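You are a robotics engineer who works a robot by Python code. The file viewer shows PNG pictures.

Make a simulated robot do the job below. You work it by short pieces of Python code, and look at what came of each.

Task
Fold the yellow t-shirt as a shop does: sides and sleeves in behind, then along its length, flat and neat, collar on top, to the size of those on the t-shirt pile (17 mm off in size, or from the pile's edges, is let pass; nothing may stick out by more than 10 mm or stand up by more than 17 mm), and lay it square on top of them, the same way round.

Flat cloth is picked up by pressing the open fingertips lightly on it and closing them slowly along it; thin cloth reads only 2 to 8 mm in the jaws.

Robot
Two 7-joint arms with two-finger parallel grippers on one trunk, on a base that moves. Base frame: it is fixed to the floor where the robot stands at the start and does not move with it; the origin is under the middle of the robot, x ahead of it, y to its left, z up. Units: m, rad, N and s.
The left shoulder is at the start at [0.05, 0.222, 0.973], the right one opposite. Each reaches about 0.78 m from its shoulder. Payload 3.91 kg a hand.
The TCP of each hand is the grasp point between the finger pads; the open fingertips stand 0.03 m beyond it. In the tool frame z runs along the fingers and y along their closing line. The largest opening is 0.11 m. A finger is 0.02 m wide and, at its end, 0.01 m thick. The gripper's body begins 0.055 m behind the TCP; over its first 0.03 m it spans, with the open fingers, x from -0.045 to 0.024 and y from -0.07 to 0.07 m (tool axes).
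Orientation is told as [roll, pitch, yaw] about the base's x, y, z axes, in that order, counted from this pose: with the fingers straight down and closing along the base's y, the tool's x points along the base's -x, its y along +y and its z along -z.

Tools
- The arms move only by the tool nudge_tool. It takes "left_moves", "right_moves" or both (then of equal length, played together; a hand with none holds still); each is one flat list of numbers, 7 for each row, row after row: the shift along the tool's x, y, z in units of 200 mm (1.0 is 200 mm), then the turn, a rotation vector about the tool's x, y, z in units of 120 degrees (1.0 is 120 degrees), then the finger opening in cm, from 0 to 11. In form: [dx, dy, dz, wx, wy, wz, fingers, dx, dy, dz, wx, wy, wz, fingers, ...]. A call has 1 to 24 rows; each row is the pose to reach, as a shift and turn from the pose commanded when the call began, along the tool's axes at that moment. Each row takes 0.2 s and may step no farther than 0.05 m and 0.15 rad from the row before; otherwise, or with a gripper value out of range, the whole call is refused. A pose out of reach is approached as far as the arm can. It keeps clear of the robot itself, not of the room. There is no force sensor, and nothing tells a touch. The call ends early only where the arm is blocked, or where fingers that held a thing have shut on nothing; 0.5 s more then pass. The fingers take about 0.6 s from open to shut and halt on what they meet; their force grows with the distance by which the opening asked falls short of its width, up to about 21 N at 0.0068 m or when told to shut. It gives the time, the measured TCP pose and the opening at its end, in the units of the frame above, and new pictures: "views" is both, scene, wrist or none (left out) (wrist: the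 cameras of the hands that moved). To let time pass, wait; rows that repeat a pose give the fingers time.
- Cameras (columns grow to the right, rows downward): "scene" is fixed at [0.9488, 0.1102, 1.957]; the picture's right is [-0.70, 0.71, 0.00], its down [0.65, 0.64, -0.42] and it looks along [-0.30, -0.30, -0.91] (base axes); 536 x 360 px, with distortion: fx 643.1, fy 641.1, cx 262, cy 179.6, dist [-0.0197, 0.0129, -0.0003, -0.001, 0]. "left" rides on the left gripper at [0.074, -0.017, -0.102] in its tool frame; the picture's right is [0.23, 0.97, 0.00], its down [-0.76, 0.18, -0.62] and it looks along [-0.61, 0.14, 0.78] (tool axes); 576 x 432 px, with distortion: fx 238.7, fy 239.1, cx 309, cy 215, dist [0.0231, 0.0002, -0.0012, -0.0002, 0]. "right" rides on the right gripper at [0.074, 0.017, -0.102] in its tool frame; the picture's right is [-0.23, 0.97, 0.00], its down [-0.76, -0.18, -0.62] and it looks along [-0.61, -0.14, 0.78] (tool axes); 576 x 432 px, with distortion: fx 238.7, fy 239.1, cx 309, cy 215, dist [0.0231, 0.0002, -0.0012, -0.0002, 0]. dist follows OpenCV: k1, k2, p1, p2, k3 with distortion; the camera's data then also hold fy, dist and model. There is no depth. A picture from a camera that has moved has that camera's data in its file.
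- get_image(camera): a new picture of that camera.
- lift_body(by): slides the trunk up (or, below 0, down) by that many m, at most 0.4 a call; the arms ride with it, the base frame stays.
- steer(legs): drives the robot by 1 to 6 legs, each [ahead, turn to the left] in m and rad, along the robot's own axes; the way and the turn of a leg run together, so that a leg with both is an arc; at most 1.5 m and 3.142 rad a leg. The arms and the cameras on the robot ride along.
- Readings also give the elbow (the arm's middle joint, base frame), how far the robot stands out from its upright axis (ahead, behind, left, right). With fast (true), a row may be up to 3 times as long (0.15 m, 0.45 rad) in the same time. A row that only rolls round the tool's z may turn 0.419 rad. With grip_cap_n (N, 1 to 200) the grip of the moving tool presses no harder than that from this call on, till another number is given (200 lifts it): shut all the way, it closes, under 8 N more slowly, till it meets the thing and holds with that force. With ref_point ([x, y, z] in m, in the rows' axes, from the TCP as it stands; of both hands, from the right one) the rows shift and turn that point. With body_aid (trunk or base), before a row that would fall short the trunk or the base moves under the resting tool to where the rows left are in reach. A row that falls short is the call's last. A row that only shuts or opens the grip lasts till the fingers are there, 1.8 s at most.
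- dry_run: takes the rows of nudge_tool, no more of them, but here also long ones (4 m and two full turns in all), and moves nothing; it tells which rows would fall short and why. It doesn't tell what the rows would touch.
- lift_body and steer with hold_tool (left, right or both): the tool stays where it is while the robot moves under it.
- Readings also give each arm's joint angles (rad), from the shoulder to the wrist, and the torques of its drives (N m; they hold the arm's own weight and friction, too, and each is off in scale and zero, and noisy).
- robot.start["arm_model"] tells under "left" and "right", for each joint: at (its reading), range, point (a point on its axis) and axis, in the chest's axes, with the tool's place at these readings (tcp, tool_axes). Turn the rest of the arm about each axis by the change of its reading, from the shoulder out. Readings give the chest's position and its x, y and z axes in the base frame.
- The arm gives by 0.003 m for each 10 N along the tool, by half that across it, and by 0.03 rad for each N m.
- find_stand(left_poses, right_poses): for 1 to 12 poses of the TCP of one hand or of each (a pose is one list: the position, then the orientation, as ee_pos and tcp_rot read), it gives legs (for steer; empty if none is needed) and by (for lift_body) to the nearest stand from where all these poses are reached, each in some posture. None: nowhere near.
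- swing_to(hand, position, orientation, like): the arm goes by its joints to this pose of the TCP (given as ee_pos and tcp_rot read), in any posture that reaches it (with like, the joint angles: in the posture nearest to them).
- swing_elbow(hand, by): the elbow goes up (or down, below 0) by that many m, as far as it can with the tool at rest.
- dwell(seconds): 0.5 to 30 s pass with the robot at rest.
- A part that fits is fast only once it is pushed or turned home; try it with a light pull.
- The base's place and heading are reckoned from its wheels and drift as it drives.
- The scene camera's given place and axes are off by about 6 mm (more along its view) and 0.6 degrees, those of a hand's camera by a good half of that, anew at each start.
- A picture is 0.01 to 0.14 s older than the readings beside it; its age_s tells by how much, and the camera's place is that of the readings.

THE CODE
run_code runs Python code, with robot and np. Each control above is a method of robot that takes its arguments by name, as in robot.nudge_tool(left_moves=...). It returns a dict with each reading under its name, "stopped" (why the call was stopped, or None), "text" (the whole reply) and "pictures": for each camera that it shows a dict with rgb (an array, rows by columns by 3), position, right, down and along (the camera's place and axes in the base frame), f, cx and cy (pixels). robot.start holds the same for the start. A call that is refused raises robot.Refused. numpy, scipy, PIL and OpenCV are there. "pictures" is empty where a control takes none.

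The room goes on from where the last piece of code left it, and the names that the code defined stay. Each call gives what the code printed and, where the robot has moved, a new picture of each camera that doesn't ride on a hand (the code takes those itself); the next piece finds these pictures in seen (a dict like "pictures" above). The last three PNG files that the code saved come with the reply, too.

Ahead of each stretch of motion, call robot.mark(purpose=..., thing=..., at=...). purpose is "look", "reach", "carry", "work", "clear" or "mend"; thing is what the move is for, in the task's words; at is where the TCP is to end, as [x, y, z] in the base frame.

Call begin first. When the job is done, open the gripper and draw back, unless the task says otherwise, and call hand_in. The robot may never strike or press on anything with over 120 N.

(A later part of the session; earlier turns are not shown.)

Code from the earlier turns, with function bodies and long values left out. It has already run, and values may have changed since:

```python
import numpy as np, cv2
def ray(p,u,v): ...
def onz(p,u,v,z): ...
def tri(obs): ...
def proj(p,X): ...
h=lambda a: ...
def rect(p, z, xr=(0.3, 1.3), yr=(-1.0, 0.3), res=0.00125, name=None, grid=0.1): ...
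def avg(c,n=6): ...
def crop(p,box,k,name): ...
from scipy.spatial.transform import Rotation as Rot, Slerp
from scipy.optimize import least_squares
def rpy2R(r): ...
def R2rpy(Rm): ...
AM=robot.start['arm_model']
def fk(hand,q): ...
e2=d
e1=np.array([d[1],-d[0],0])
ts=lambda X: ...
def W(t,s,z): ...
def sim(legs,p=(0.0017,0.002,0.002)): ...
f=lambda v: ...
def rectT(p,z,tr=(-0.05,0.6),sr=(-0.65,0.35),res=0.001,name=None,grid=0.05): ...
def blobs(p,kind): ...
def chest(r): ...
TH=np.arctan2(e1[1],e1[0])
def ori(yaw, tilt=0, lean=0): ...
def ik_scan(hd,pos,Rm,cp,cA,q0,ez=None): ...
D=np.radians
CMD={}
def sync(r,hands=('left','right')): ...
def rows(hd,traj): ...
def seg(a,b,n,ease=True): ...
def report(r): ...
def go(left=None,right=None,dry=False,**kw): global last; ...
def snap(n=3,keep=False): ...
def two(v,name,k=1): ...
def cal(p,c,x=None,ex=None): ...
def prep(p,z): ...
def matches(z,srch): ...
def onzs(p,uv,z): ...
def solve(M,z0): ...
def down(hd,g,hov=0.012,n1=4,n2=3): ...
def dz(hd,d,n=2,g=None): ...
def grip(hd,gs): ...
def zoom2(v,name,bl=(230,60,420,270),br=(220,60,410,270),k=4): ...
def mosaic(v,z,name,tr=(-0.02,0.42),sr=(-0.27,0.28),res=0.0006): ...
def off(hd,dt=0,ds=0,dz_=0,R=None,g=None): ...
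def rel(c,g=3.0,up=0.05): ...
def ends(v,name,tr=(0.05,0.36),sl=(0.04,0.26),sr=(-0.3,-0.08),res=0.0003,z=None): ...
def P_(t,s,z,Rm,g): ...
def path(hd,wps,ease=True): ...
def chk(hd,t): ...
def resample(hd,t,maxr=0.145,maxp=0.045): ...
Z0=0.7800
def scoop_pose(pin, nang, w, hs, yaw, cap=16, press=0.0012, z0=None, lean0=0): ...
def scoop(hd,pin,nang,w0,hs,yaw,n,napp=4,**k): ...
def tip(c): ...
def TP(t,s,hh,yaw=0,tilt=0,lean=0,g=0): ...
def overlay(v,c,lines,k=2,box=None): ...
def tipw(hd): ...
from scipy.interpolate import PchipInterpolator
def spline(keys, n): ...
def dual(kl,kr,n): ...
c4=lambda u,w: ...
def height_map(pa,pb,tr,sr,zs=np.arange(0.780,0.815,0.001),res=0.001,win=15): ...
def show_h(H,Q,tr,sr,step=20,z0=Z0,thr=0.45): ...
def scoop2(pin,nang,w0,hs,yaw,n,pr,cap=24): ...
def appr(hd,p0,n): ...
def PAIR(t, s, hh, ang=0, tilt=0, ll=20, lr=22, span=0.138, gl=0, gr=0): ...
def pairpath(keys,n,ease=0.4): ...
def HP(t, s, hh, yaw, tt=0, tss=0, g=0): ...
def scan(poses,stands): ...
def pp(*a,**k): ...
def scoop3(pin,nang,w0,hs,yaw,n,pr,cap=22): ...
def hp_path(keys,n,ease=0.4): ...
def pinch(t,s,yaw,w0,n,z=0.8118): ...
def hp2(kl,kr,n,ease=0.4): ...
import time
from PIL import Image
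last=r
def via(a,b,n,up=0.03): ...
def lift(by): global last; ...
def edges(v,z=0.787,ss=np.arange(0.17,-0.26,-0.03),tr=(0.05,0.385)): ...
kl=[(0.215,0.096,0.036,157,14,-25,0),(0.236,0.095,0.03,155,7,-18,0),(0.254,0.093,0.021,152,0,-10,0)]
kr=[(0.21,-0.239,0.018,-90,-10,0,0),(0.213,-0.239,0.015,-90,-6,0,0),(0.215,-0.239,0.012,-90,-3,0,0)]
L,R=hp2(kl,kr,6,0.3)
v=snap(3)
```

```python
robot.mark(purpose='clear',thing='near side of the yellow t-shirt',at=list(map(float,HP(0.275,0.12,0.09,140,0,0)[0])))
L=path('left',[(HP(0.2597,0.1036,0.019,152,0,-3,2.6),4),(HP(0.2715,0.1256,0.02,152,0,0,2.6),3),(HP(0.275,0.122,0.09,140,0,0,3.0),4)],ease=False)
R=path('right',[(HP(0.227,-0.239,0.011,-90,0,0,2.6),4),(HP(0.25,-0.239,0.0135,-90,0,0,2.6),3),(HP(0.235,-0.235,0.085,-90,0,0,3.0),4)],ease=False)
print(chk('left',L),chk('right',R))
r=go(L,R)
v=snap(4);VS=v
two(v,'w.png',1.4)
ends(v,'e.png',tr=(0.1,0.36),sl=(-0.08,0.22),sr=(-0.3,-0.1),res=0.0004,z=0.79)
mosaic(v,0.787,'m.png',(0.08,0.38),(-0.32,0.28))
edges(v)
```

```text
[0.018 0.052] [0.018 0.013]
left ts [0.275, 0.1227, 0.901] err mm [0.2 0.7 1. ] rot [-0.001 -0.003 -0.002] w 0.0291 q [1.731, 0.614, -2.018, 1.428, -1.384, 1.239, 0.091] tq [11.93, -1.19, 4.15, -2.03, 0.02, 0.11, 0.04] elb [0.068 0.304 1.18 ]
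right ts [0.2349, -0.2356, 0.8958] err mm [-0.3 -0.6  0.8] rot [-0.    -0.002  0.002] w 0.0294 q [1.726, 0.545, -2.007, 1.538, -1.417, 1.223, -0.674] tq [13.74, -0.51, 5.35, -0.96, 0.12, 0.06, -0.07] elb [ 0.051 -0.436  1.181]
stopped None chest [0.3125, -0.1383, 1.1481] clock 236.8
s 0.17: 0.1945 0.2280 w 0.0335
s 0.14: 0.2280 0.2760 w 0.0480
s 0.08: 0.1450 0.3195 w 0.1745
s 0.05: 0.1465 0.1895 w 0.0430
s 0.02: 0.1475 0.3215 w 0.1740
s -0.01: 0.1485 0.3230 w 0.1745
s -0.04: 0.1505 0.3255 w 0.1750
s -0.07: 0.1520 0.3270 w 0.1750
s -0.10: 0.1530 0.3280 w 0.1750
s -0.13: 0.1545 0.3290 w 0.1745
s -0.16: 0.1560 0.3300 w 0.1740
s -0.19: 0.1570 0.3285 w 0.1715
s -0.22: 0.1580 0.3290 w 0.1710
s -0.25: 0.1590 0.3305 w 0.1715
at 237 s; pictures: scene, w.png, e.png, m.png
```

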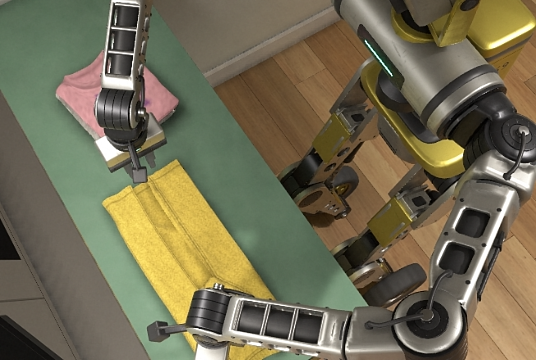

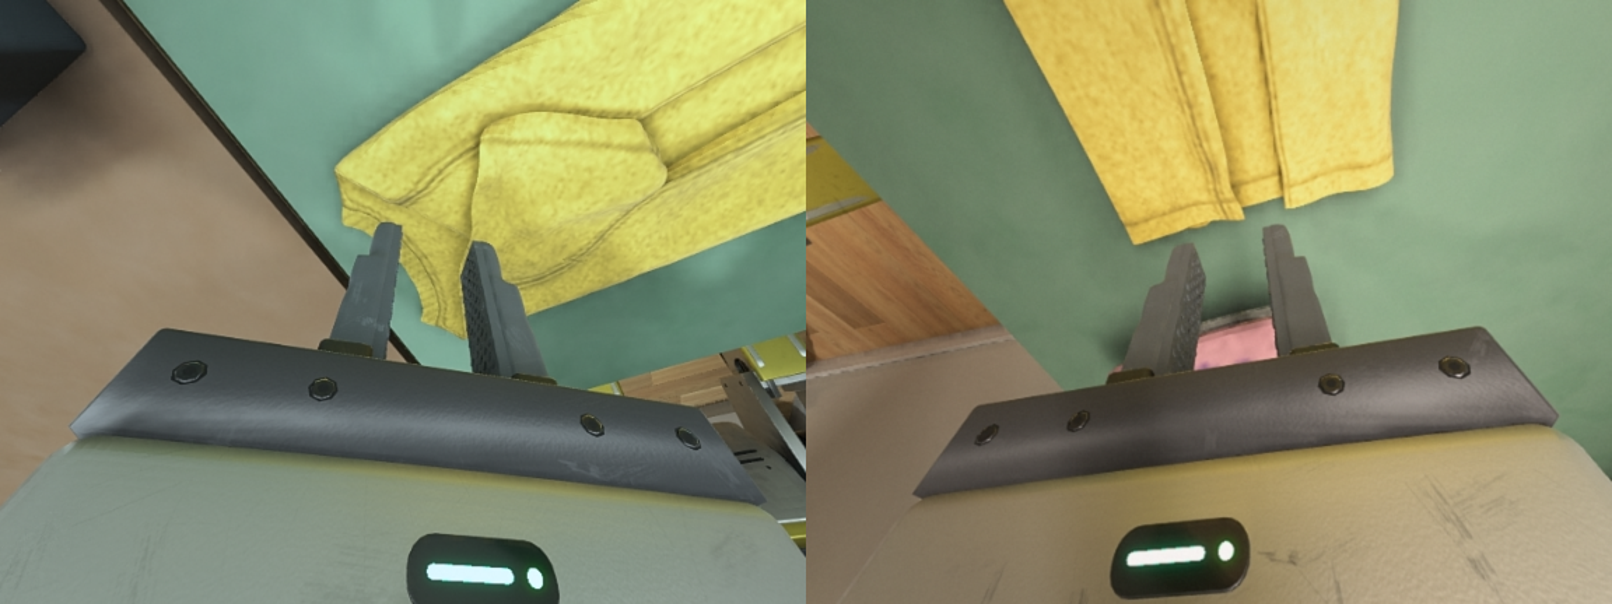

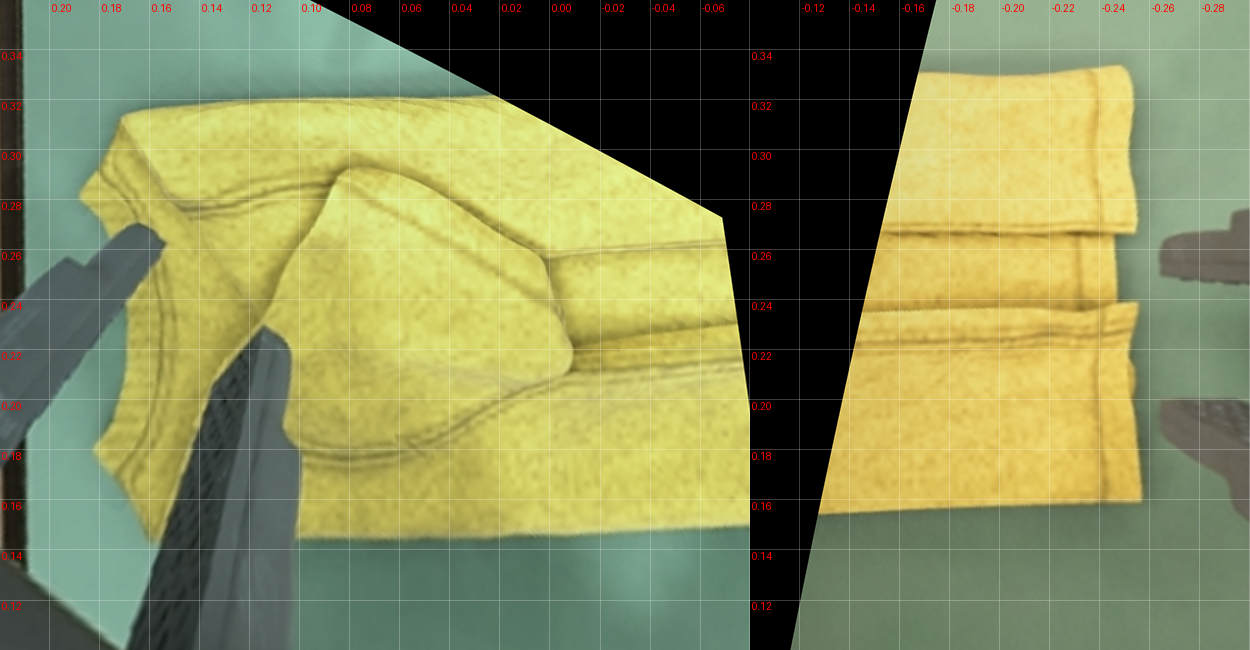

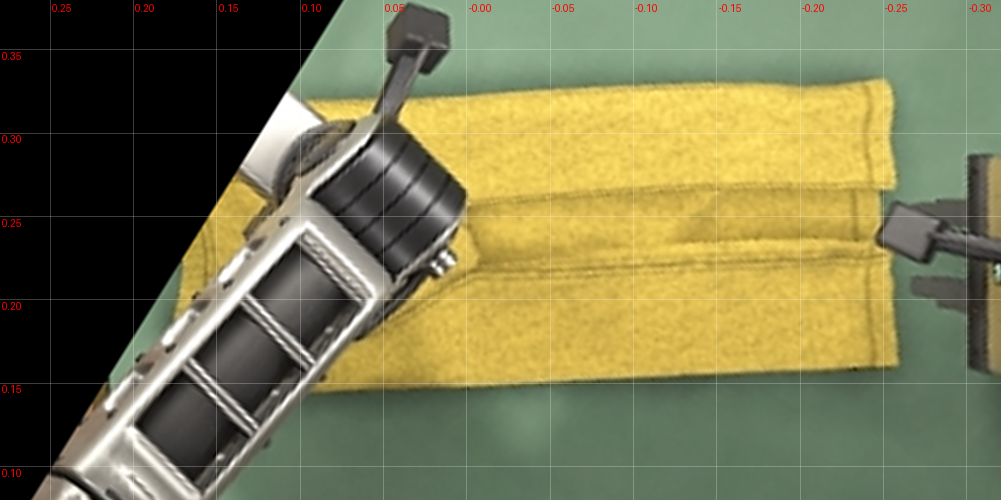

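```python
print(AM['left']['range'],AM['right']['range'])
def SP(t,s,h,ang=0,tss=0,span=0.137,tt=0,gl=0,gr=0,ttl=None):
    # side-by-side pair, jaws closing along the strip; left far (camera +t), right near (camera -t)
    out=[];Rz=Rot.from_euler('z',D(ang)).as_matrix();ax=Rz@e1
    for sg,yaw,g,ti in ((1,180,gl,tt if ttl is None else ttl),(-1,0,gr,tt)):
        Rm=Rz@ori(D(yaw),D(ti),D(tss))
        out.append([W(t,s,Z0+h)+ax*sg*span/2-Rm[:,2]*0.03,Rm,g])
    return out
def scan2(poses,stands,base=None):
    bx,by,bh=last['robot x, y, heading'] if base is None else base
    for legs,cz in stands:
        x,y,a=sim([(f,D(tn)) for f,tn in legs],(bx,by,bh));cp=np.array([x,y,cz]);cA=Rot.from_euler('z',a).as_matrix()
        print('--',legs,cz,ts(cp))
        for nm,pp in poses.items():
            o_=[]
            for i,hd in enumerate(('left','right')):
                q=np.array([1.6,0.4,-2.0,1.3,-1.4,1.2,0.0])
                o=ik_scan(hd,pp[i][0],pp[i][1],cp,cA,q);o_.append(f"{hd[0]} {np.round(o[0],2)} e{o[1]*1000:.0f}/{o[2]:.2f}")
            print('  ',nm,' | '.join(o_))
P={'hem':SP(0.245,-0.238,0.004,2,21),'drag':SP(0.248,-0.31,0.1,2,5),'mid':SP(0.24,-0.13,0.17,2,0),'end05':SP(0.233,0.05,0.03,2,-12),'sc05':SP(0.233,0.045,0.004,2,-22),'sc15':SP(0.229,0.148,0.004,2,-22),'hang':SP(0.18,-0.34,0.26,11,0),'fin':SP(0.2135,-0.518,0.05,11,5)}
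scan2(P,[([(0,0)],1.08),([(0.04,0),(0,-20)],1.08),([(0.04,0),(0,-40)],1.08),([(0.04,0),(0,10)],1.08)])
```

```text
[[-1.15192, 2.96706], [-0.40143, 2.56563], [-2.56563, 2.56563], [0.03491, 2.51327], [-2.86234, 2.86234], [-2.00713, 2.00713], [-3.00197, 3.00197]] [[-1.15192, 2.96706], [-0.40143, 2.56563], [-2.56563, 2.56563], [0.03491, 2.51327], [-2.86234, 2.86234], [-2.00713, 2.00713], [-3.00197, 3.00197]]
-- [(0, 0)] 1.08 [-0.254 -0.063  1.08 ]
   hem l [ 1.39 -0.4  -1.58  0.52 -1.94  1.25  1.  ] e29/0.52 | r [ 1.61  0.87 -1.93  1.76 -1.31  1.   -2.46] e0/0.00
   drag l [ 1.57 -0.4  -1.57  0.56 -1.66  1.1   1.04] e32/0.55 | r [ 1.89  0.92 -1.93  1.8  -1.34  1.37 -2.4 ] e0/0.00
   mid l [ 1.79 -0.31 -1.82  0.34 -1.21  1.66  0.71] e0/0.00 | r [ 1.97  0.39 -1.78  1.66 -1.21  1.49 -1.99] e0/0.00
   end05 l [ 1.64  0.51 -1.88  1.23 -1.26  1.19  0.73] e0/0.00 | r [ 1.65 -0.39 -1.92  0.96 -1.35  1.5  -1.9 ] e0/0.00
   sc05 l [ 1.53  0.57 -1.82  1.22 -1.18  1.06  0.6 ] e0/0.00 | r [ 1.34 -0.4  -1.58  0.91 -1.93  1.78 -1.92] e5/0.09
   sc15 l [ 1.54  0.77 -1.85  1.22 -1.11  1.12  0.37] e0/0.00 | r [ 1.33 -0.4  -1.57  1.01 -1.93  1.42 -1.82] e26/0.49
   hang l [ 1.94 -0.4  -1.57  0.64 -1.28  1.29  1.3 ] e25/0.47 | r [ 2.21  1.05 -1.74  1.88 -1.15  1.84 -2.52] e0/0.00
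   fin l [ 1.31 -0.4  -1.57  0.78 -1.94  0.5   1.5 ] e122/1.06 | r [ 1.81  1.32 -1.96  1.54 -1.42  1.41 -3.19] e0/0.00
-- [(0.04, 0), (0, -20)] 1.08 [-0.214 -0.065  1.08 ]
   hem l [ 1.44 -0.37 -2.02  0.15 -1.4   1.64  0.94] e2/0.05 | r [ 1.55  0.43 -1.85  1.57 -1.27  1.06 -2.54] e0/0.00
   drag l [ 1.63 -0.38 -1.89  0.15 -1.28  1.59  0.95] e3/0.06 | r [ 1.83  0.47 -1.86  1.61 -1.27  1.34 -2.49] e0/0.00
   mid l [ 1.95  0.49 -1.86  1.41 -1.23  1.53  1.28] e0/0.00 | r [ 1.94 -0.01 -1.69  1.47 -1.19  1.49 -2.12] e0/0.00
   end05 l [ 1.75  1.2  -1.97  1.84 -1.45  1.15  1.01] e0/0.00 | r [ 1.35 -0.4  -1.57  1.3  -1.87  1.43 -1.88] e20/0.37
   sc05 l [ 1.65  1.27 -1.97  1.81 -1.37  0.94  0.85] e0/0.00 | r [ 1.23 -0.4  -1.57  1.31 -2.06  1.49 -1.9 ] e26/0.49
   sc15 l [ 1.65  1.51 -1.96  1.76 -1.28  1.04  0.54] e0/0.00 | r [ 1.09 -0.4  -1.57  1.36 -2.21  1.15 -1.86] e52/0.88
   hang l [ 1.97 -0.36 -1.75  0.32 -1.15  1.82  1.29] e0/0.00 | r [ 2.15  0.64 -1.73  1.72 -1.08  1.7  -2.65] e0/0.00
   fin l [ 1.45 -0.4  -1.57  0.45 -1.73  0.9   1.46] e46/0.68 | r [ 1.76  0.82 -1.98  1.36 -1.29  1.34 -3.25] e0/0.00
-- [(0.04, 0), (0, -40)] 1.08 [-0.214 -0.065  1.08 ]
   hem l [ 1.65  0.38 -2.08  1.1  -1.33  1.55  1.42] e0/0.00 | r [ 1.49 -0.08 -1.78  1.12 -1.2   1.21 -2.81] e0/0.00
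   drag l [ 1.79  0.39 -1.94  1.08 -1.27  1.51  1.41] e0/0.00 | r [ 1.76 -0.05 -1.79  1.16 -1.23  1.41 -2.75] e0/0.00
   mid l [ 2.05  1.07 -1.88  1.79 -1.33  1.63  1.47] e0/0.00 | r [ 1.88 -0.4  -1.57  1.14 -1.26  1.54 -2.37] e2/0.04
   end05 l [ 1.62  1.84 -1.81  2.07 -1.56  1.24  0.98] e0/0.00 | r [ 1.08 -0.4  -1.57  1.51 -2.19  1.14 -2.07] e46/0.77
   sc05 l [ 1.57  1.9  -1.9   2.02 -1.44  0.99  0.81] e0/0.00 | r [ 0.87 -0.4  -1.57  1.52 -2.49  1.25 -2.16] e49/0.87
   sc15 l [ 1.52  2.11 -1.86  1.9  -1.29  1.06  0.42] e0/0.00 | r [ 0.46 -0.4  -1.58  1.51 -2.86  0.99 -2.29] e79/1.19
   hang l [ 2.06  0.35 -1.79  1.16 -1.13  1.71  1.72] e0/0.00 | r [ 2.08  0.16 -1.67  1.34 -1.08  1.67  3.39] e0/0.00
   fin l [ 1.53 -0.28 -1.87  0.14 -1.34  1.25  1.35] e18/0.33 | r [ 1.63  0.17 -1.88  0.78 -1.23  1.43  2.78] e0/0.00
-- [(0.04, 0), (0, 10)] 1.08 [-0.214 -0.065  1.08 ]
   hem l [ 1.34 -0.4  -1.57  0.8  -1.99  1.17  1.1 ] e37/0.64 | r [ 1.66  1.25 -2.    2.09 -1.47  0.97 -2.3 ] e0/0.00
   drag l [ 1.54 -0.4  -1.57  0.84 -1.69  0.97  1.15] e43/0.67 | r [ 1.9   1.33 -1.86  2.13 -1.44  1.48 -2.26] e0/0.00
   mid l [ 1.78 -0.4  -1.6   0.5  -1.39  1.65  0.81] e2/0.04 | r [ 2.03  0.66 -1.78  2.   -1.21  1.49 -1.76] e0/0.00
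   end05 l [ 1.62  0.32 -1.86  1.24 -1.27  1.19  0.74] e0/0.00 | r [ 1.71 -0.14 -1.92  1.37 -1.36  1.45 -1.6 ] e0/0.00
   sc05 l [ 1.52  0.39 -1.81  1.23 -1.21  1.07  0.62] e0/0.00 | r [ 1.64 -0.28 -2.    1.18 -1.36  1.57 -1.64] e0/0.00
   sc15 l [ 1.53  0.6  -1.83  1.23 -1.14  1.12  0.4 ] e0/0.00 | r [ 1.34 -0.4  -1.57  0.94 -1.86  1.67 -1.7 ] e12/0.23
   hang l [ 1.98 -0.4  -1.57  0.91 -1.22  1.08  1.4 ] e35/0.60 | r [ 2.36  1.39 -1.72  2.15 -1.08  2.01 -2.35] e0/0.00
   fin l [ 1.21 -0.4  -1.57  1.01 -2.07  0.44  1.56] e152/1.16 | r [ 1.67  1.78 -1.75  1.8  -1.52  1.5  -3.18] e0/0.00
at 237 s; pictures: none, as the robot has not moved
```

```python
def feas(pp,bt,bs,hdg,cz):
    cp=W(bt,bs,cz);cA=Rot.from_euler('z',TH+D(hdg)).as_matrix();qs=[]
    for i,hd in enumerate(('left','right')):
        o=ik_scan(hd,pp[i][0],pp[i][1],cp,cA,np.array([1.6,0.4,-2.0,1.3,-1.4,1.2,0.0]))
        if o[1]>0.001 or o[2]>0.02 or o[0][1]<-0.3 or o[0][3]<0.45 or o[0][3]>2.4: return None
        qs.append(o[0])
    return qs
print(TH,last['robot x, y, heading'])
P={'hem':SP(0.245,-0.238,0.004,2,21),'drag41':SP(0.252,-0.41,0.11,2,0),'end-05':SP(0.237,-0.05,0.03,2,-12),'sc-05':SP(0.237,-0.055,0.004,2,-22),'sc+03':SP(0.233,0.03,0.004,2,-22),'hang':SP(0.18,-0.34,0.26,11,0),'fin15':SP(0.2135,-0.518,0.05,11,15),'fin0':SP(0.2135,-0.518,0.05,11,0)}
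t0=time.time()
for bs in (-0.14,-0.2,-0.26):
    print('base s',bs)
    for nm,pp in P.items():
        ok=[h for h in range(-65,41,5) if feas(pp,-0.225,bs,h,1.07)]
        print('  ',nm,(ok[0],ok[-1]) if ok else None)
print(time.time()-t0)
```

```text
-0.22891249884390333 [0.3075, -0.1365, -0.27]
base s -0.14
   hem (-40, -20)
   drag41 (-45, -35)
   end-05 (0, 20)
   sc-05 (5, 20)
   sc+03 (20, 25)
   hang (-55, -15)
   fin15 None
   fin0 (-55, -45)
base s -0.2
   hem (-35, -10)
   drag41 (-45, -25)
   end-05 (10, 25)
   sc-05 (15, 20)
   sc+03 None
   hang (-50, -5)
   fin15 (-50, -50)
   fin0 (-55, -35)
base s -0.26
   hem (-30, 0)
   drag41 (-40, -15)
   end-05 (20, 25)
   sc-05 None
   sc+03 None
   hang (-40, 5)
   fin15 (-50, -35)
   fin0 (-50, -25)
26.545902490615845
at 237 s; pictures: none, as the robot has not moved
```

```python
def chestT(r):
    A=np.array(r['chest axes']);a=np.arctan2(A[0][1],A[0][0]);return np.array(r['chest position']),a
def drive(legs,hold=None):
    global last
    p0,a0=chestT(last)
    r=robot.steer(legs=[[float(f),float(D(t))] for f,t in legs],**({'hold_tool':hold} if hold else {}));last=r
    p1,a1=chestT(r);Rz=Rot.from_euler('z',a1-a0).as_matrix()
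    for h in ('left','right'):
        if hold in (h,'both'): continue
        x=o2w(p0);y=o2w(p1);y[2]=x[2]
        CMD[h][0]=Rz@(CMD[h][0]-x)+y;CMD[h][1]=Rz@CMD[h][1]
    report(r);print('base',ts(o2w(p1)),np.degrees(a1+OFF[2]-TH))
    if r['stopped']:print(r['text'])
    return r
OFF=np.zeros(3);PC=W(0.2,-0.25,0)
def oR(): return Rot.from_euler('z',OFF[2]).as_matrix()
def o2w(p): return oR()@(np.array(p,float)-PC)+PC+np.array([OFF[0],OFF[1],0])
_cal0=cal
def cal(p,c,x=None,ex=None):
    q=_cal0(p,c,x,ex)
    if c!='scene':
        q['position']=o2w(q['position'])
        for k in ('right','down','along'):q[k]=oR()@q[k]
    return q
def report(r):
    for hd in ('left','right'):
        p=o2w(r[hd+'_ee_pos']);Rm=oR()@rpy2R(r[hd+'_tcp_rot'])
        print(hd,'tip',np.round(ts(p+Rm[:,2]*0.03),4).tolist(),'err mm',np.round((p-CMD[hd][0])*1000,1),'rot',np.round(Rot.from_matrix(Rm@CMD[hd][1].T).as_rotvec(),3),'w',r[hd+'_gripper_width'],'q',r[hd+'_joint angles'],'elb',ts(o2w(r[hd+'_elbow'])))
    print('stopped',r['stopped'],'chest',r['chest position'],'clock',r['clock'])
legs=[(-0.14,0),(0,-50),(0.22,22)]
x,y,a=sim([(f,D(t)) for f,t in legs],tuple(last['robot x, y, heading']));print(ts(np.array([x,y,1])),np.degrees(a-TH))
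robot.mark(purpose='reach',thing='hem corners of the yellow t-shirt',at=list(map(float,W(0.314,-0.24,0.9))))
r=drive(legs)
v=snap(4)
two(v,'w.png',1.4)
mosaic(v,0.787,'m.png',(0.0,0.38),(-0.62,0.28),0.0007)
```

```text
[-0.229 -0.202  1.   ] -30.354140406983227
left tip [0.3227, -0.2839, 0.8704] err mm [0.  0.7 0.4] rot [-0.003 -0.002  0.001] w 0.0291 q [1.73, 0.614, -2.018, 1.428, -1.386, 1.239, 0.094] elb [ 0.226 -0.027  1.18 ]
right tip [0.1186, -0.5805, 0.8652] err mm [-0.2 -0.3  0.2] rot [-0.002 -0.002  0.002] w 0.0294 q [1.724, 0.545, -2.007, 1.538, -1.422, 1.222, -0.672] elb [-0.14 -0.67  1.18]
stopped None chest [0.303, -0.2766, 1.1481] clock 242.1
base [-0.226 -0.201  1.148] -30.393256666383326
at 242 s; pictures: scene, w.png, m.png
```

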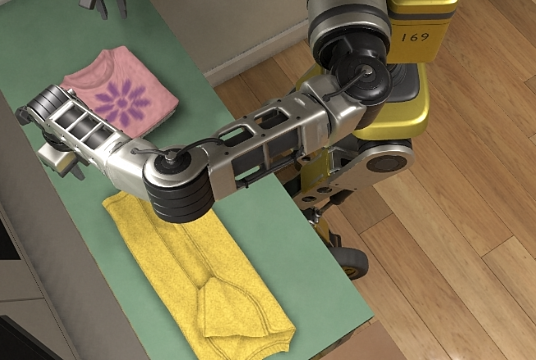

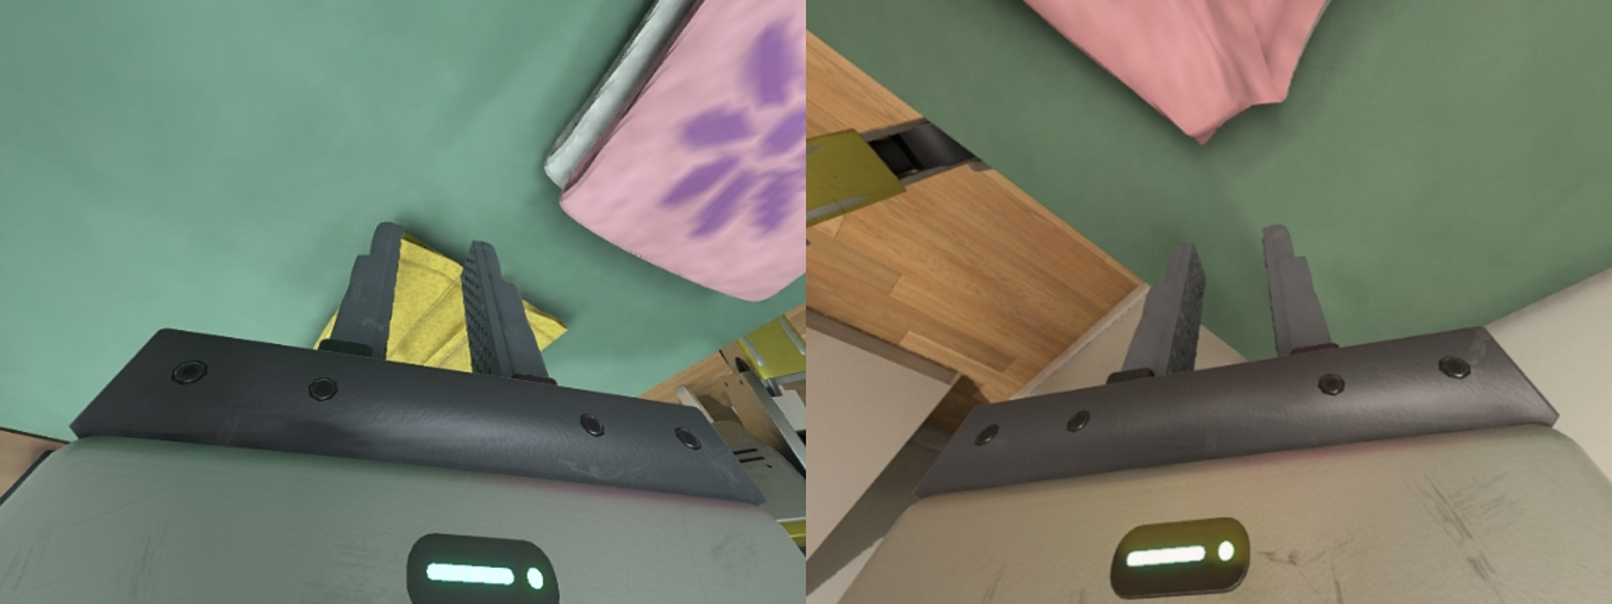

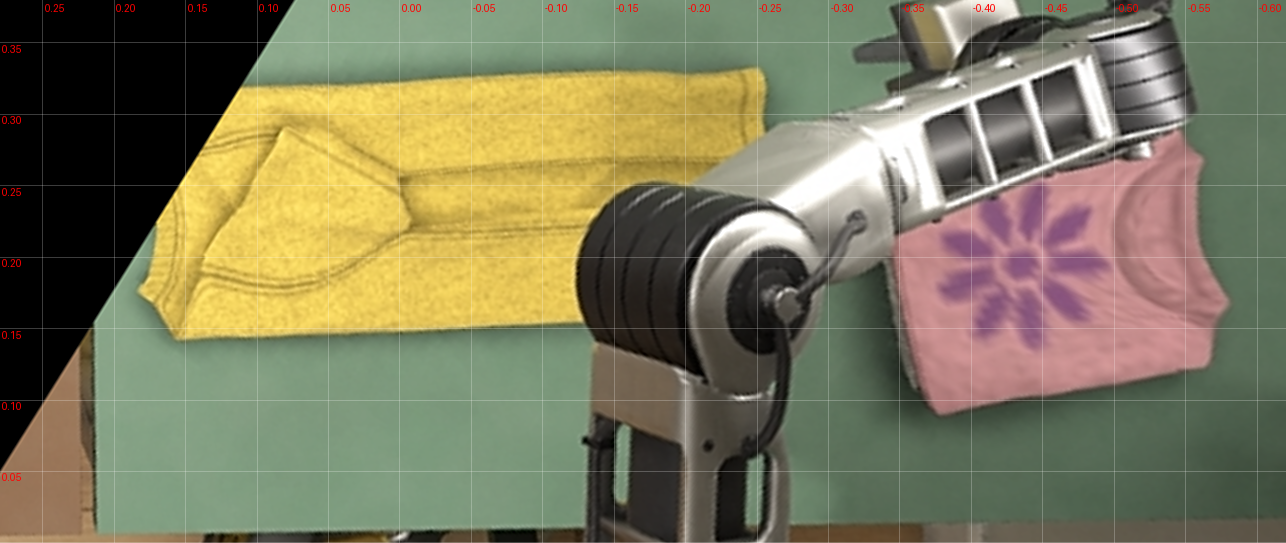

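```python
pl=cal(v['left'],'left');pr=cal(v['right'],'right');ps=cal(v['scene'],'scene')
a=rectT(pl,0.813,(0.05,0.35),(-0.6,-0.3),0.0005,grid=0.02);b=rectT(ps,0.813,(0.05,0.35),(-0.6,-0.3),0.0005,grid=0.02);c=rectT(pr,0.813,(0.05,0.35),(-0.6,-0.3),0.0005,grid=0.02)
Image.fromarray(np.hstack([np.array(a),np.array(b),np.array(c)])).save('e.png')
print('hem near',ts(onz(pl,566/1.4,327/1.4,0.788)),'hem far',ts(onz(pl,403/1.4,234/1.4,0.79)))
print(np.round(ts(onz(pl,566/1.4,327/1.4,0.788)),4))
```

```text
hem near [ 0.159 -0.25   0.788] hem far [ 0.322 -0.246  0.79 ]
[ 0.159 -0.25   0.788]
at 242 s; pictures: e.png
```

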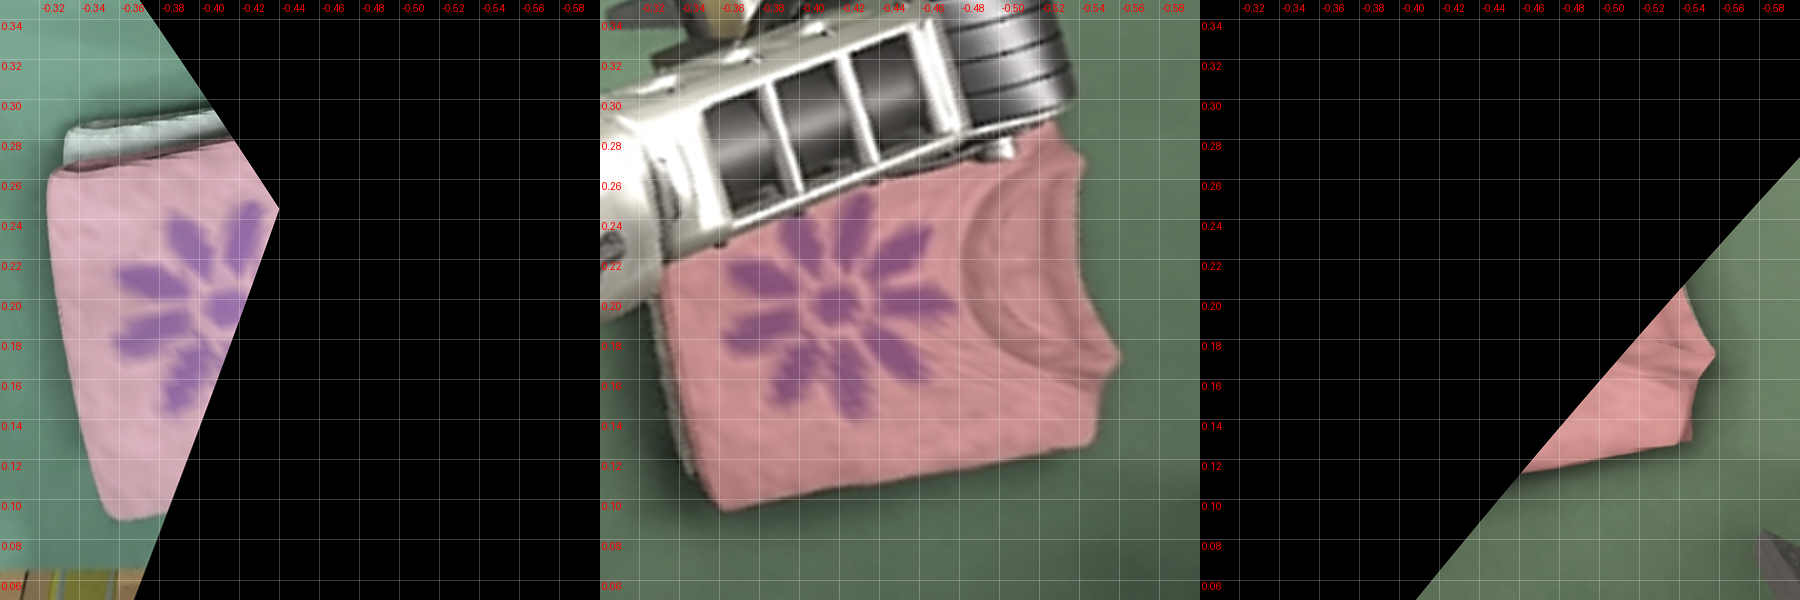

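```python
def shift_off(dt,ds,dth=0,about=None):
    # world correction: what the hands saw at X truly lies at X+(dt,ds) (turned by dth about 'about')
    global OFF
    ab=PC if about is None else W(about[0],about[1],0)
    Rz=Rot.from_euler('z',D(dth)).as_matrix();d=e1*dt+e2*ds
    f=lambda p:Rz@(p-ab)+ab+d
    newc=f(o2w(PC))
    OFF=np.array([newc[0]-PC[0],newc[1]-PC[1],OFF[2]+D(dth)])
    for h in ('left','right'):CMD[h][0]=f(CMD[h][0]);CMD[h][1]=Rz@CMD[h][1]
shift_off(0.0,-0.005);report(last)
def ikb(hd,pos,Rm,cp,cA,q0):
    m=AM[hd];lo,hi=np.array(m['range']).T.copy()
    pl=cA.T@(pos-cp);Rl=cA.T@Rm
    def f(q):
        p,Rq,pts=fk(hd,q)
        return np.r_[(p-pl)*10,Rot.from_matrix(Rq@Rl.T).as_rotvec(),0.01*(q-q0)[:6]]
    s=least_squares(f,np.clip(q0,lo+1e-3,hi-1e-3),bounds=(lo,hi),max_nfev=80)
    p,Rq,pts=fk(hd,s.x)
    return s.x,np.linalg.norm(p-pl),np.linalg.norm(Rot.from_matrix(Rq@Rl.T).as_rotvec()),cp+cA@pts[3]
def scan3(poses,hdgs,bt=-0.226,bs=-0.206,cz=1.07,q7=(1.0,-2.4),free=True):
    for nm,pp in poses.items():
        for hg in hdgs[nm]:
            cp=W(bt,bs,cz);cA=Rot.from_euler('z',TH+D(hg)).as_matrix();o_=[]
            for i,hd in enumerate(('left','right')):
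                o=(ik_scan if free else ikb)(hd,pp[i][0],pp[i][1],cp,cA,np.array([1.6,0.4,-2.0,1.3,-1.4,1.2,q7[i]]));o_.append(f"{hd[0]} {np.round(o[0],2)} e{o[1]*1000:.0f}/{o[2]:.2f}")
            print(nm,hg,' | '.join(o_))
P={'hem':SP(0.245,-0.238,0.004,2,21,0.125),'drag':SP(0.252,-0.41,0.15,2,0,0.125),'mid':SP(0.246,-0.25,0.19,2,0,0.125),'sc':SP(0.238,-0.075,0.004,2,-22,0.125),'hang':SP(0.18,-0.34,0.26,11,0,0.125),'fin15':SP(0.2135,-0.518,0.05,11,15,0.125),'fin0':SP(0.2135,-0.518,0.05,11,0,0.125)}
H={'hem':[-30],'drag':[-30],'mid':[-30,-10,5,14],'sc':[5,14,20],'hang':[-45,-20,0],'fin15':[-40,-50],'fin0':[-35,-45]}
scan3(P,H)
print('bounded');scan3({k:P[k] for k in ('hang','fin15','fin0')},H,free=False)
```

```text
left tip [0.3227, -0.2889, 0.8704] err mm [0.  0.7 0.4] rot [-0.003 -0.002  0.001] w 0.0291 q [1.73, 0.614, -2.018, 1.428, -1.386, 1.239, 0.094] elb [ 0.226 -0.032  1.18 ]
right tip [0.1186, -0.5855, 0.8652] err mm [-0.2 -0.3  0.2] rot [-0.002 -0.002  0.002] w 0.0294 q [1.724, 0.545, -2.007, 1.538, -1.422, 1.222, -0.672] elb [-0.14  -0.675  1.18 ]
stopped None chest [0.303, -0.2766, 1.1481] clock 242.1
hem -30 l [ 1.74  0.49 -2.12  1.38 -1.39  1.5   1.37] e0/0.00 | r [ 1.51 -0.12 -1.78  1.26 -1.29  1.1  -2.4 ] e0/0.00
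drag -30 l [ 1.85  0.21 -1.85  0.94 -1.22  1.56  1.25] e0/0.00 | r [ 1.9   0.09 -1.77  1.3  -1.21  1.5  -2.53] e0/0.00
mid -30 l [ 2.05  0.75 -1.87  1.53 -1.23  1.62  1.3 ] e0/0.00 | r [ 1.97 -0.3  -1.64  1.09 -1.14  1.58 -2.32] e0/0.00
mid -10 l [ 1.94  0.17 -1.8   1.05 -1.18  1.61  1.05] e0/0.00 | r [ 1.99  0.16 -1.7   1.51 -1.15  1.54 -2.03] e0/0.00
mid 5 l [ 1.86 -0.38 -1.78  0.39 -1.18  1.7   0.71] e0/0.00 | r [ 2.04  0.5  -1.75  1.78 -1.16  1.54 -1.85] e0/0.00
mid 14 l [ 1.83 -0.4  -1.58  0.56 -1.36  1.54  0.77] e9/0.17 | r [ 2.08  0.72 -1.77  1.93 -1.17  1.57 -1.75] e0/0.00
sc 5 l [ 1.54  0.49 -1.81  1.24 -1.18  1.09  0.58] e0/0.00 | r [ 1.52 -0.4  -1.85  0.89 -1.53  1.71 -1.81] e0/0.00
sc 14 l [ 1.51  0.21 -1.77  0.98 -1.15  1.17  0.46] e0/0.00 | r [ 1.65 -0.2  -2.    1.13 -1.33  1.59 -1.66] e0/0.00
sc 20 l [ 1.48  0.   -1.75  0.76 -1.13  1.23  0.35] e0/0.00 | r [ 1.67 -0.06 -2.01  1.27 -1.33  1.57 -1.57] e0/0.00
hang -45 l [ 2.2   0.88 -1.77  1.71 -1.14  1.8   1.82] e0/0.00 | r [ 2.12 -0.21 -1.54  1.2  -1.04  1.68 -2.67] e0/0.00
hang -20 l [ 2.08  0.23 -1.73  1.22 -1.09  1.71  1.52] e0/0.00 | r [ 2.14  0.31 -1.61  1.65 -1.02  1.66 -2.33] e0/0.00
hang 0 l [ 2.04 -0.36 -1.68  0.57 -1.1   1.79  1.16] e0/0.00 | r [ 2.21  0.74 -1.65  1.96 -1.    1.72 -2.09] e0/0.00
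fin15 -40 l [ 1.55 -0.21 -1.93  0.16 -1.31  1.71  1.24] e2/0.03 | r [ 1.64  0.16 -1.81  1.06 -1.14  1.42 -3.19] e0/0.00
fin15 -50 l [ 1.67  0.26 -1.97  0.8  -1.24  1.64  1.55] e0/0.00 | r [ 1.6  -0.18 -1.78  0.7  -1.13  1.51 -3.37] e0/0.00
fin0 -35 l [ 1.65  0.01 -1.89  0.72 -1.28  1.42  1.48] e0/0.00 | r [ 1.75  0.27 -1.91  1.37 -1.34  1.33 -2.9 ] e0/0.00
fin0 -45 l [ 1.71  0.35 -1.93  1.08 -1.3   1.36  1.66] e0/0.00 | r [ 1.71 -0.   -1.87  1.12 -1.31  1.36 -3.04] e0/0.00
bounded
hang -45 l [ 2.2   0.88 -1.77  1.71 -1.14  1.8   1.82] e0/0.00 | r [ 2.12 -0.21 -1.54  1.2  -1.04  1.68 -2.67] e0/0.00
hang -20 l [ 2.08  0.23 -1.73  1.22 -1.09  1.71  1.52] e0/0.00 | r [ 2.14  0.31 -1.61  1.65 -1.02  1.66 -2.33] e0/0.00
hang 0 l [ 2.03 -0.37 -1.68  0.57 -1.1   1.79  1.16] e0/0.00 | r [ 2.21  0.74 -1.65  1.96 -1.    1.72 -2.09] e0/0.00
fin15 -40 l [ 1.55 -0.22 -1.93  0.14 -1.31  1.72  1.24] e2/0.03 | r [ 1.41  0.19 -1.38  1.15 -1.57  1.61 -3.  ] e3/0.09
fin15 -50 l [ 1.67  0.26 -1.97  0.8  -1.24  1.64  1.55] e0/0.00 | r [ 1.46 -0.04 -1.46  1.   -1.57  1.52 -3.  ] e7/0.21
fin0 -35 l [ 1.65  0.01 -1.89  0.72 -1.28  1.42  1.48] e0/0.00 | r [ 1.75  0.26 -1.91  1.37 -1.34  1.33 -2.9 ] e0/0.00
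fin0 -45 l [ 1.71  0.35 -1.93  1.08 -1.3   1.36  1.66] e0/0.00 | r [ 1.56  0.03 -1.63  1.13 -1.56  1.51 -3.  ] e0/0.01
at 242 s; pictures: none, as the robot has not moved
```

```python
pl0,cll=scoop3((0.3095,-0.232),D(92),0.036,0.006,D(182),6,(0.0008,0.0004))
pr0,clr=scoop3((0.1815,-0.235),D(92),0.036,0.006,D(2),6,(0.0008,0.0004))
hl=[pl0[0]+[0,0,0.113],pl0[1],pl0[2]];hr=[pr0[0]+[0,0,0.113],pr0[1],pr0[2]]
L=seg(CMD['left'],hl,19);R=seg(CMD['right'],hr,19)
print(chk('left',L),chk('right',R))
d=go(L+[pl0,cll[-1]],R+[pr0,clr[-1]],dry=True)
d=go(L,R,dry=True)
if 'every row' in d['text'] and chk('right',R)[1]<0.15:
    r=go(L,R)
    r=lift(-0.076)
    v=snap(3)
    two(v,'w.png',1.4)
    ends(v,'e.png',tr=(0.13,0.36),sl=(-0.31,-0.17),sr=(-0.31,-0.17),res=0.0003,z=0.788)
```

```text
[0.003 0.081] [0.022 0.138]
every row is in reach
every row is in reach
left tip [0.3105, -0.2497, 0.8961] err mm [0.2 0.2 0.5] rot [-0.007 -0.006  0.002] w 0.0352 q [1.864, 0.63, -2.128, 1.524, -1.339, 1.347, 1.356] elb [ 0.221 -0.023  1.21 ]
right tip [0.1814, -0.2526, 0.8956] err mm [-0.7  0.4 -0. ] rot [-0.001 -0.004  0.002] w 0.0354 q [1.606, -0.208, -1.731, 1.251, -1.393, 1.311, -2.278] elb [-0.007 -0.499  1.154]
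stopped None chest [0.3033, -0.277, 1.1476] clock 246.4
left [  0.1   0.3 -75.6]
right [ -0.1  -0.4 -75.8]
left tip [0.3105, -0.2494, 0.8205] err mm [0.3 0.5 0.9] rot [-0.007 -0.006  0.   ] w 0.0352 q [1.857, 0.635, -2.119, 1.524, -1.346, 1.351, 1.356] elb [ 0.221 -0.022  1.133]
right tip [0.1814, -0.253, 0.8198] err mm [-0.8  0.   0.2] rot [-0.001 -0.004  0.   ] w 0.0354 q [1.613, -0.208, -1.744, 1.251, -1.382, 1.3, -2.278] elb [-0.007 -0.499  1.081]
stopped None chest [0.3033, -0.2769, 1.0726] clock 247.9
at 248 s; pictures: scene, w.png, e.png
```

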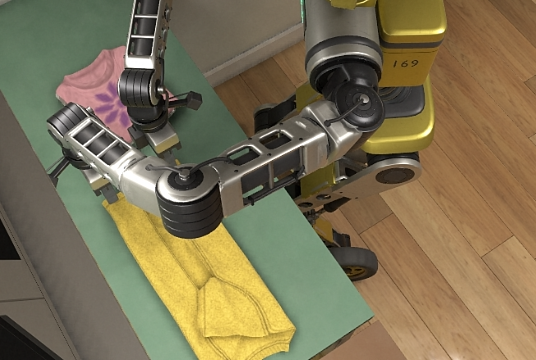

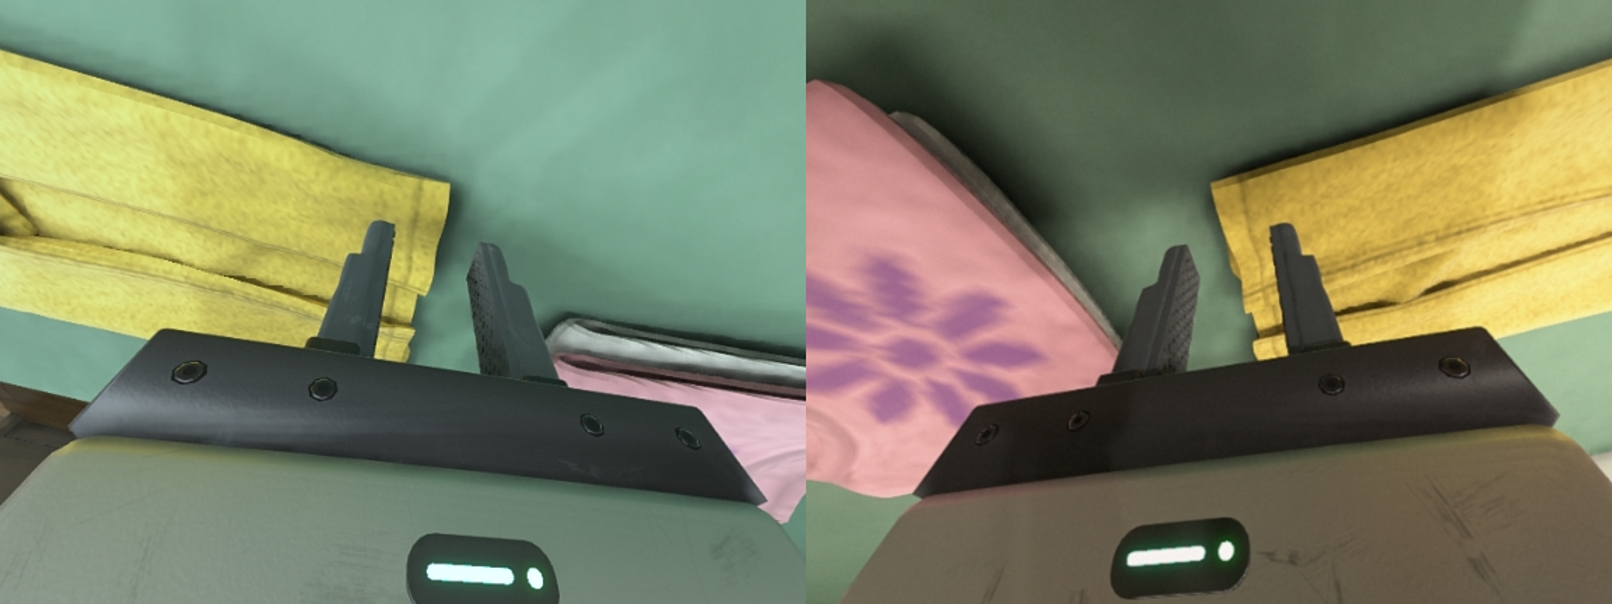

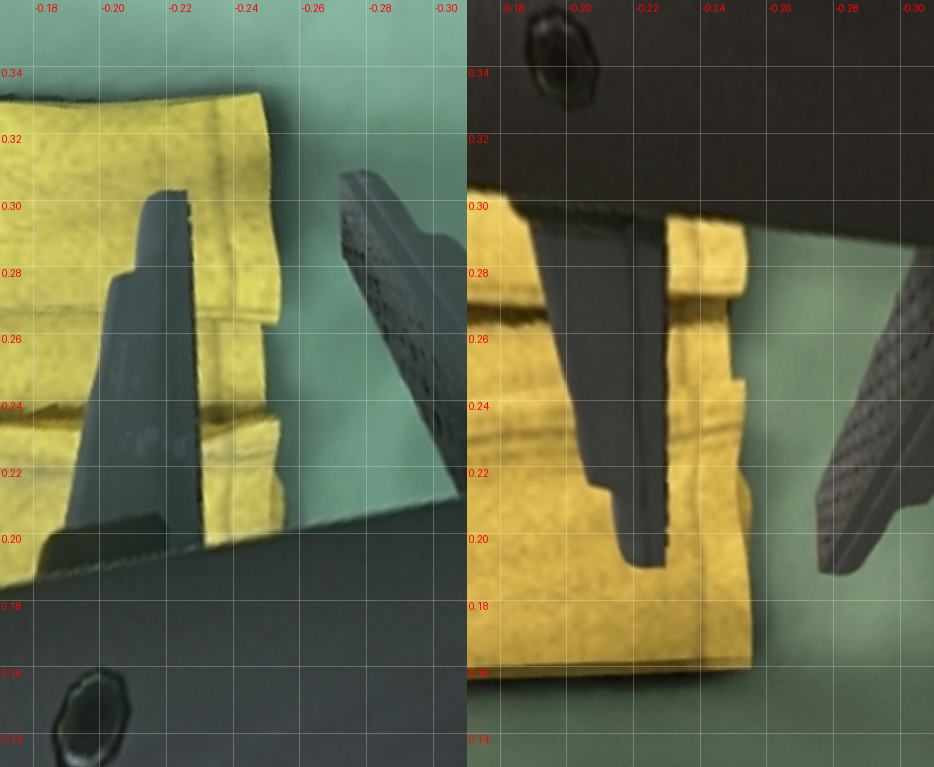

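```python
pl0,cll=scoop3((0.3090,-0.231),D(92),0.036,0.006,D(182),6,(0.0012,0.0008))
pr0,clr=scoop3((0.1815,-0.235),D(92),0.036,0.006,D(2),6,(0.0008,0.0004))
L=seg(CMD['left'],pl0,4)+cll;R=seg(CMD['right'],pr0,4)+clr
print(chk('left',L),chk('right',R))
r=go(L,R)
v=snap(3)
two(v,'w.png',1.4)
```

```text
[0.011 0.095] [0.011 0.095]
left tip [0.3094, -0.2349, 0.7849] err mm [-0.2 -1.3  2.6] rot [-0.008 -0.004  0.   ] w 0.0051 q [1.763, 0.476, -2.183, 1.372, -1.361, 1.471, 1.361] elb [ 0.224 -0.07   1.113]
right tip [0.1815, -0.2388, 0.7849] err mm [-0.6 -1.4  2.1] rot [-0.003 -0.006 -0.002] w 0.0034 q [1.45, -0.115, -1.71, 1.262, -1.37, 1.14, -2.396] elb [-0.017 -0.524  1.035]
stopped None chest [0.3027, -0.2771, 1.0726] clock 255.3
at 255 s; pictures: scene, w.png
```

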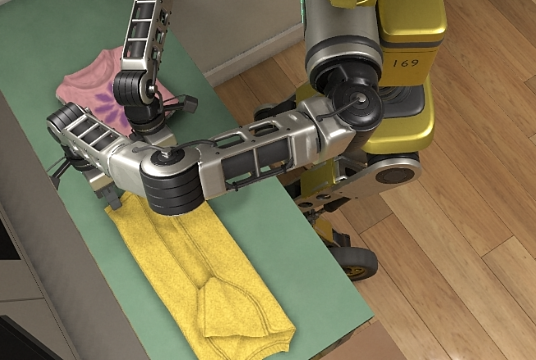

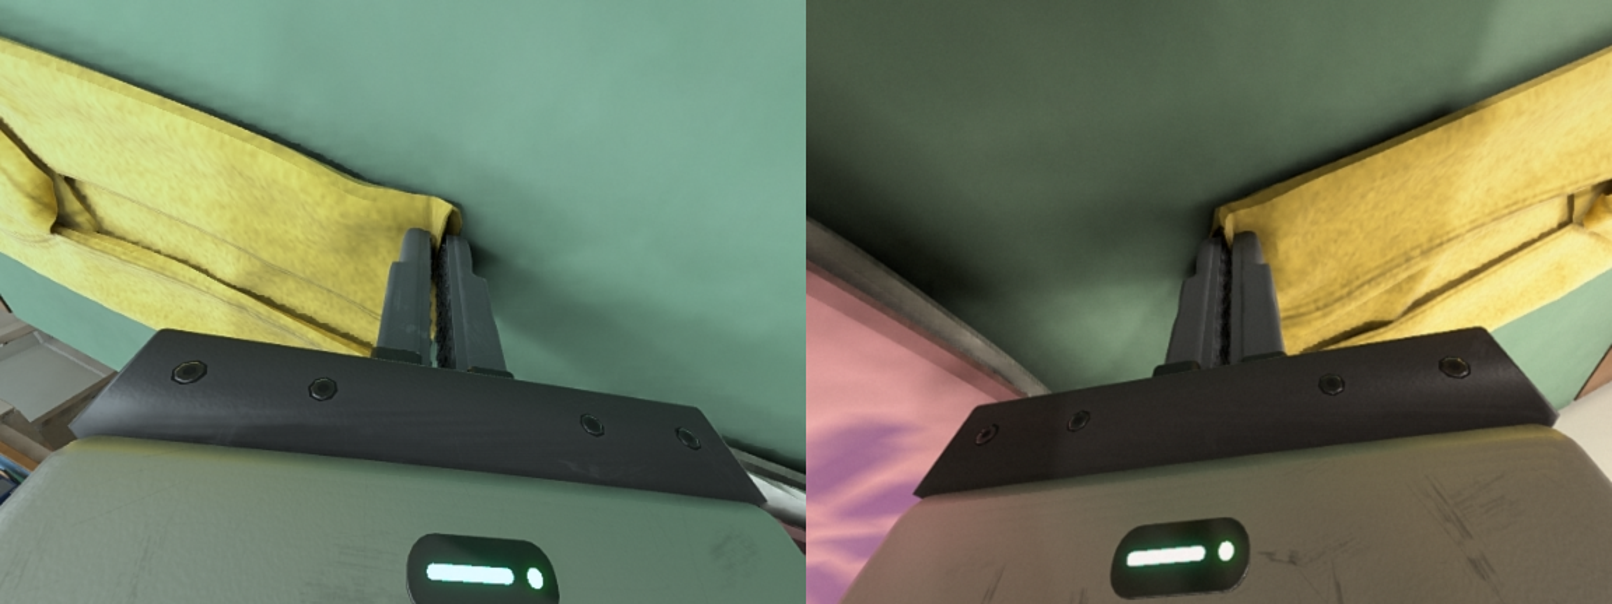

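```python
def sp_path(keys,n,ease=0.35):
    K=np.array(keys,float);d=np.r_[0,np.cumsum(np.maximum(np.linalg.norm(np.diff(K[:,:3],axis=0),axis=1),1e-3))];d/=d[-1]
    k=np.arange(1,n+1)/n;k=(1-ease)*k+ease*(3*k*k-2*k**3)
    Q=[SP(*x) for x in PchipInterpolator(d,K)(k)];return [q[0] for q in Q],[q[1] for q in Q]
print(tip(CMD['left']),tip(CMD['right']))
robot.mark(purpose='work',thing='hem of the yellow t-shirt',at=list(map(float,SP(0.2525,-0.41,0.14,2,10,0.1275)[0][0])))
L,R=sp_path([(0.2453,-0.2355,0.003,2,22,0.1275),(0.2455,-0.238,0.03,2,22,0.1275),(0.246,-0.25,0.06,2,21,0.1275)],4)
print(chk('left',L),chk('right',R))
r=go(L,R)
v=snap(3)
two(v,'w.png',1.4)
zoom2(v,'z.png',(210,90,410,270),(200,90,400,270),4)
```

```text
[ 0.309 -0.233  0.782] [ 0.182 -0.237  0.783]
[0.017 0.01 ] [0.017 0.01 ]
left tip [0.3098, -0.2474, 0.8404] err mm [0.  0.4 0.4] rot [-0.002 -0.005  0.   ] w 0.004 q [1.857, 0.475, -2.133, 1.375, -1.309, 1.573, 1.347] elb [ 0.219 -0.068  1.139]
right tip [0.1818, -0.2527, 0.8399] err mm [-0.7 -0.3 -0.1] rot [-0.004 -0.002 -0.001] w 0.0034 q [1.552, -0.075, -1.639, 1.314, -1.318, 1.236, -2.368] elb [-0.019 -0.536  1.066]
stopped None chest [0.3034, -0.2769, 1.0726] clock 256.6
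at 257 s; pictures: scene, w.png, z.png
```

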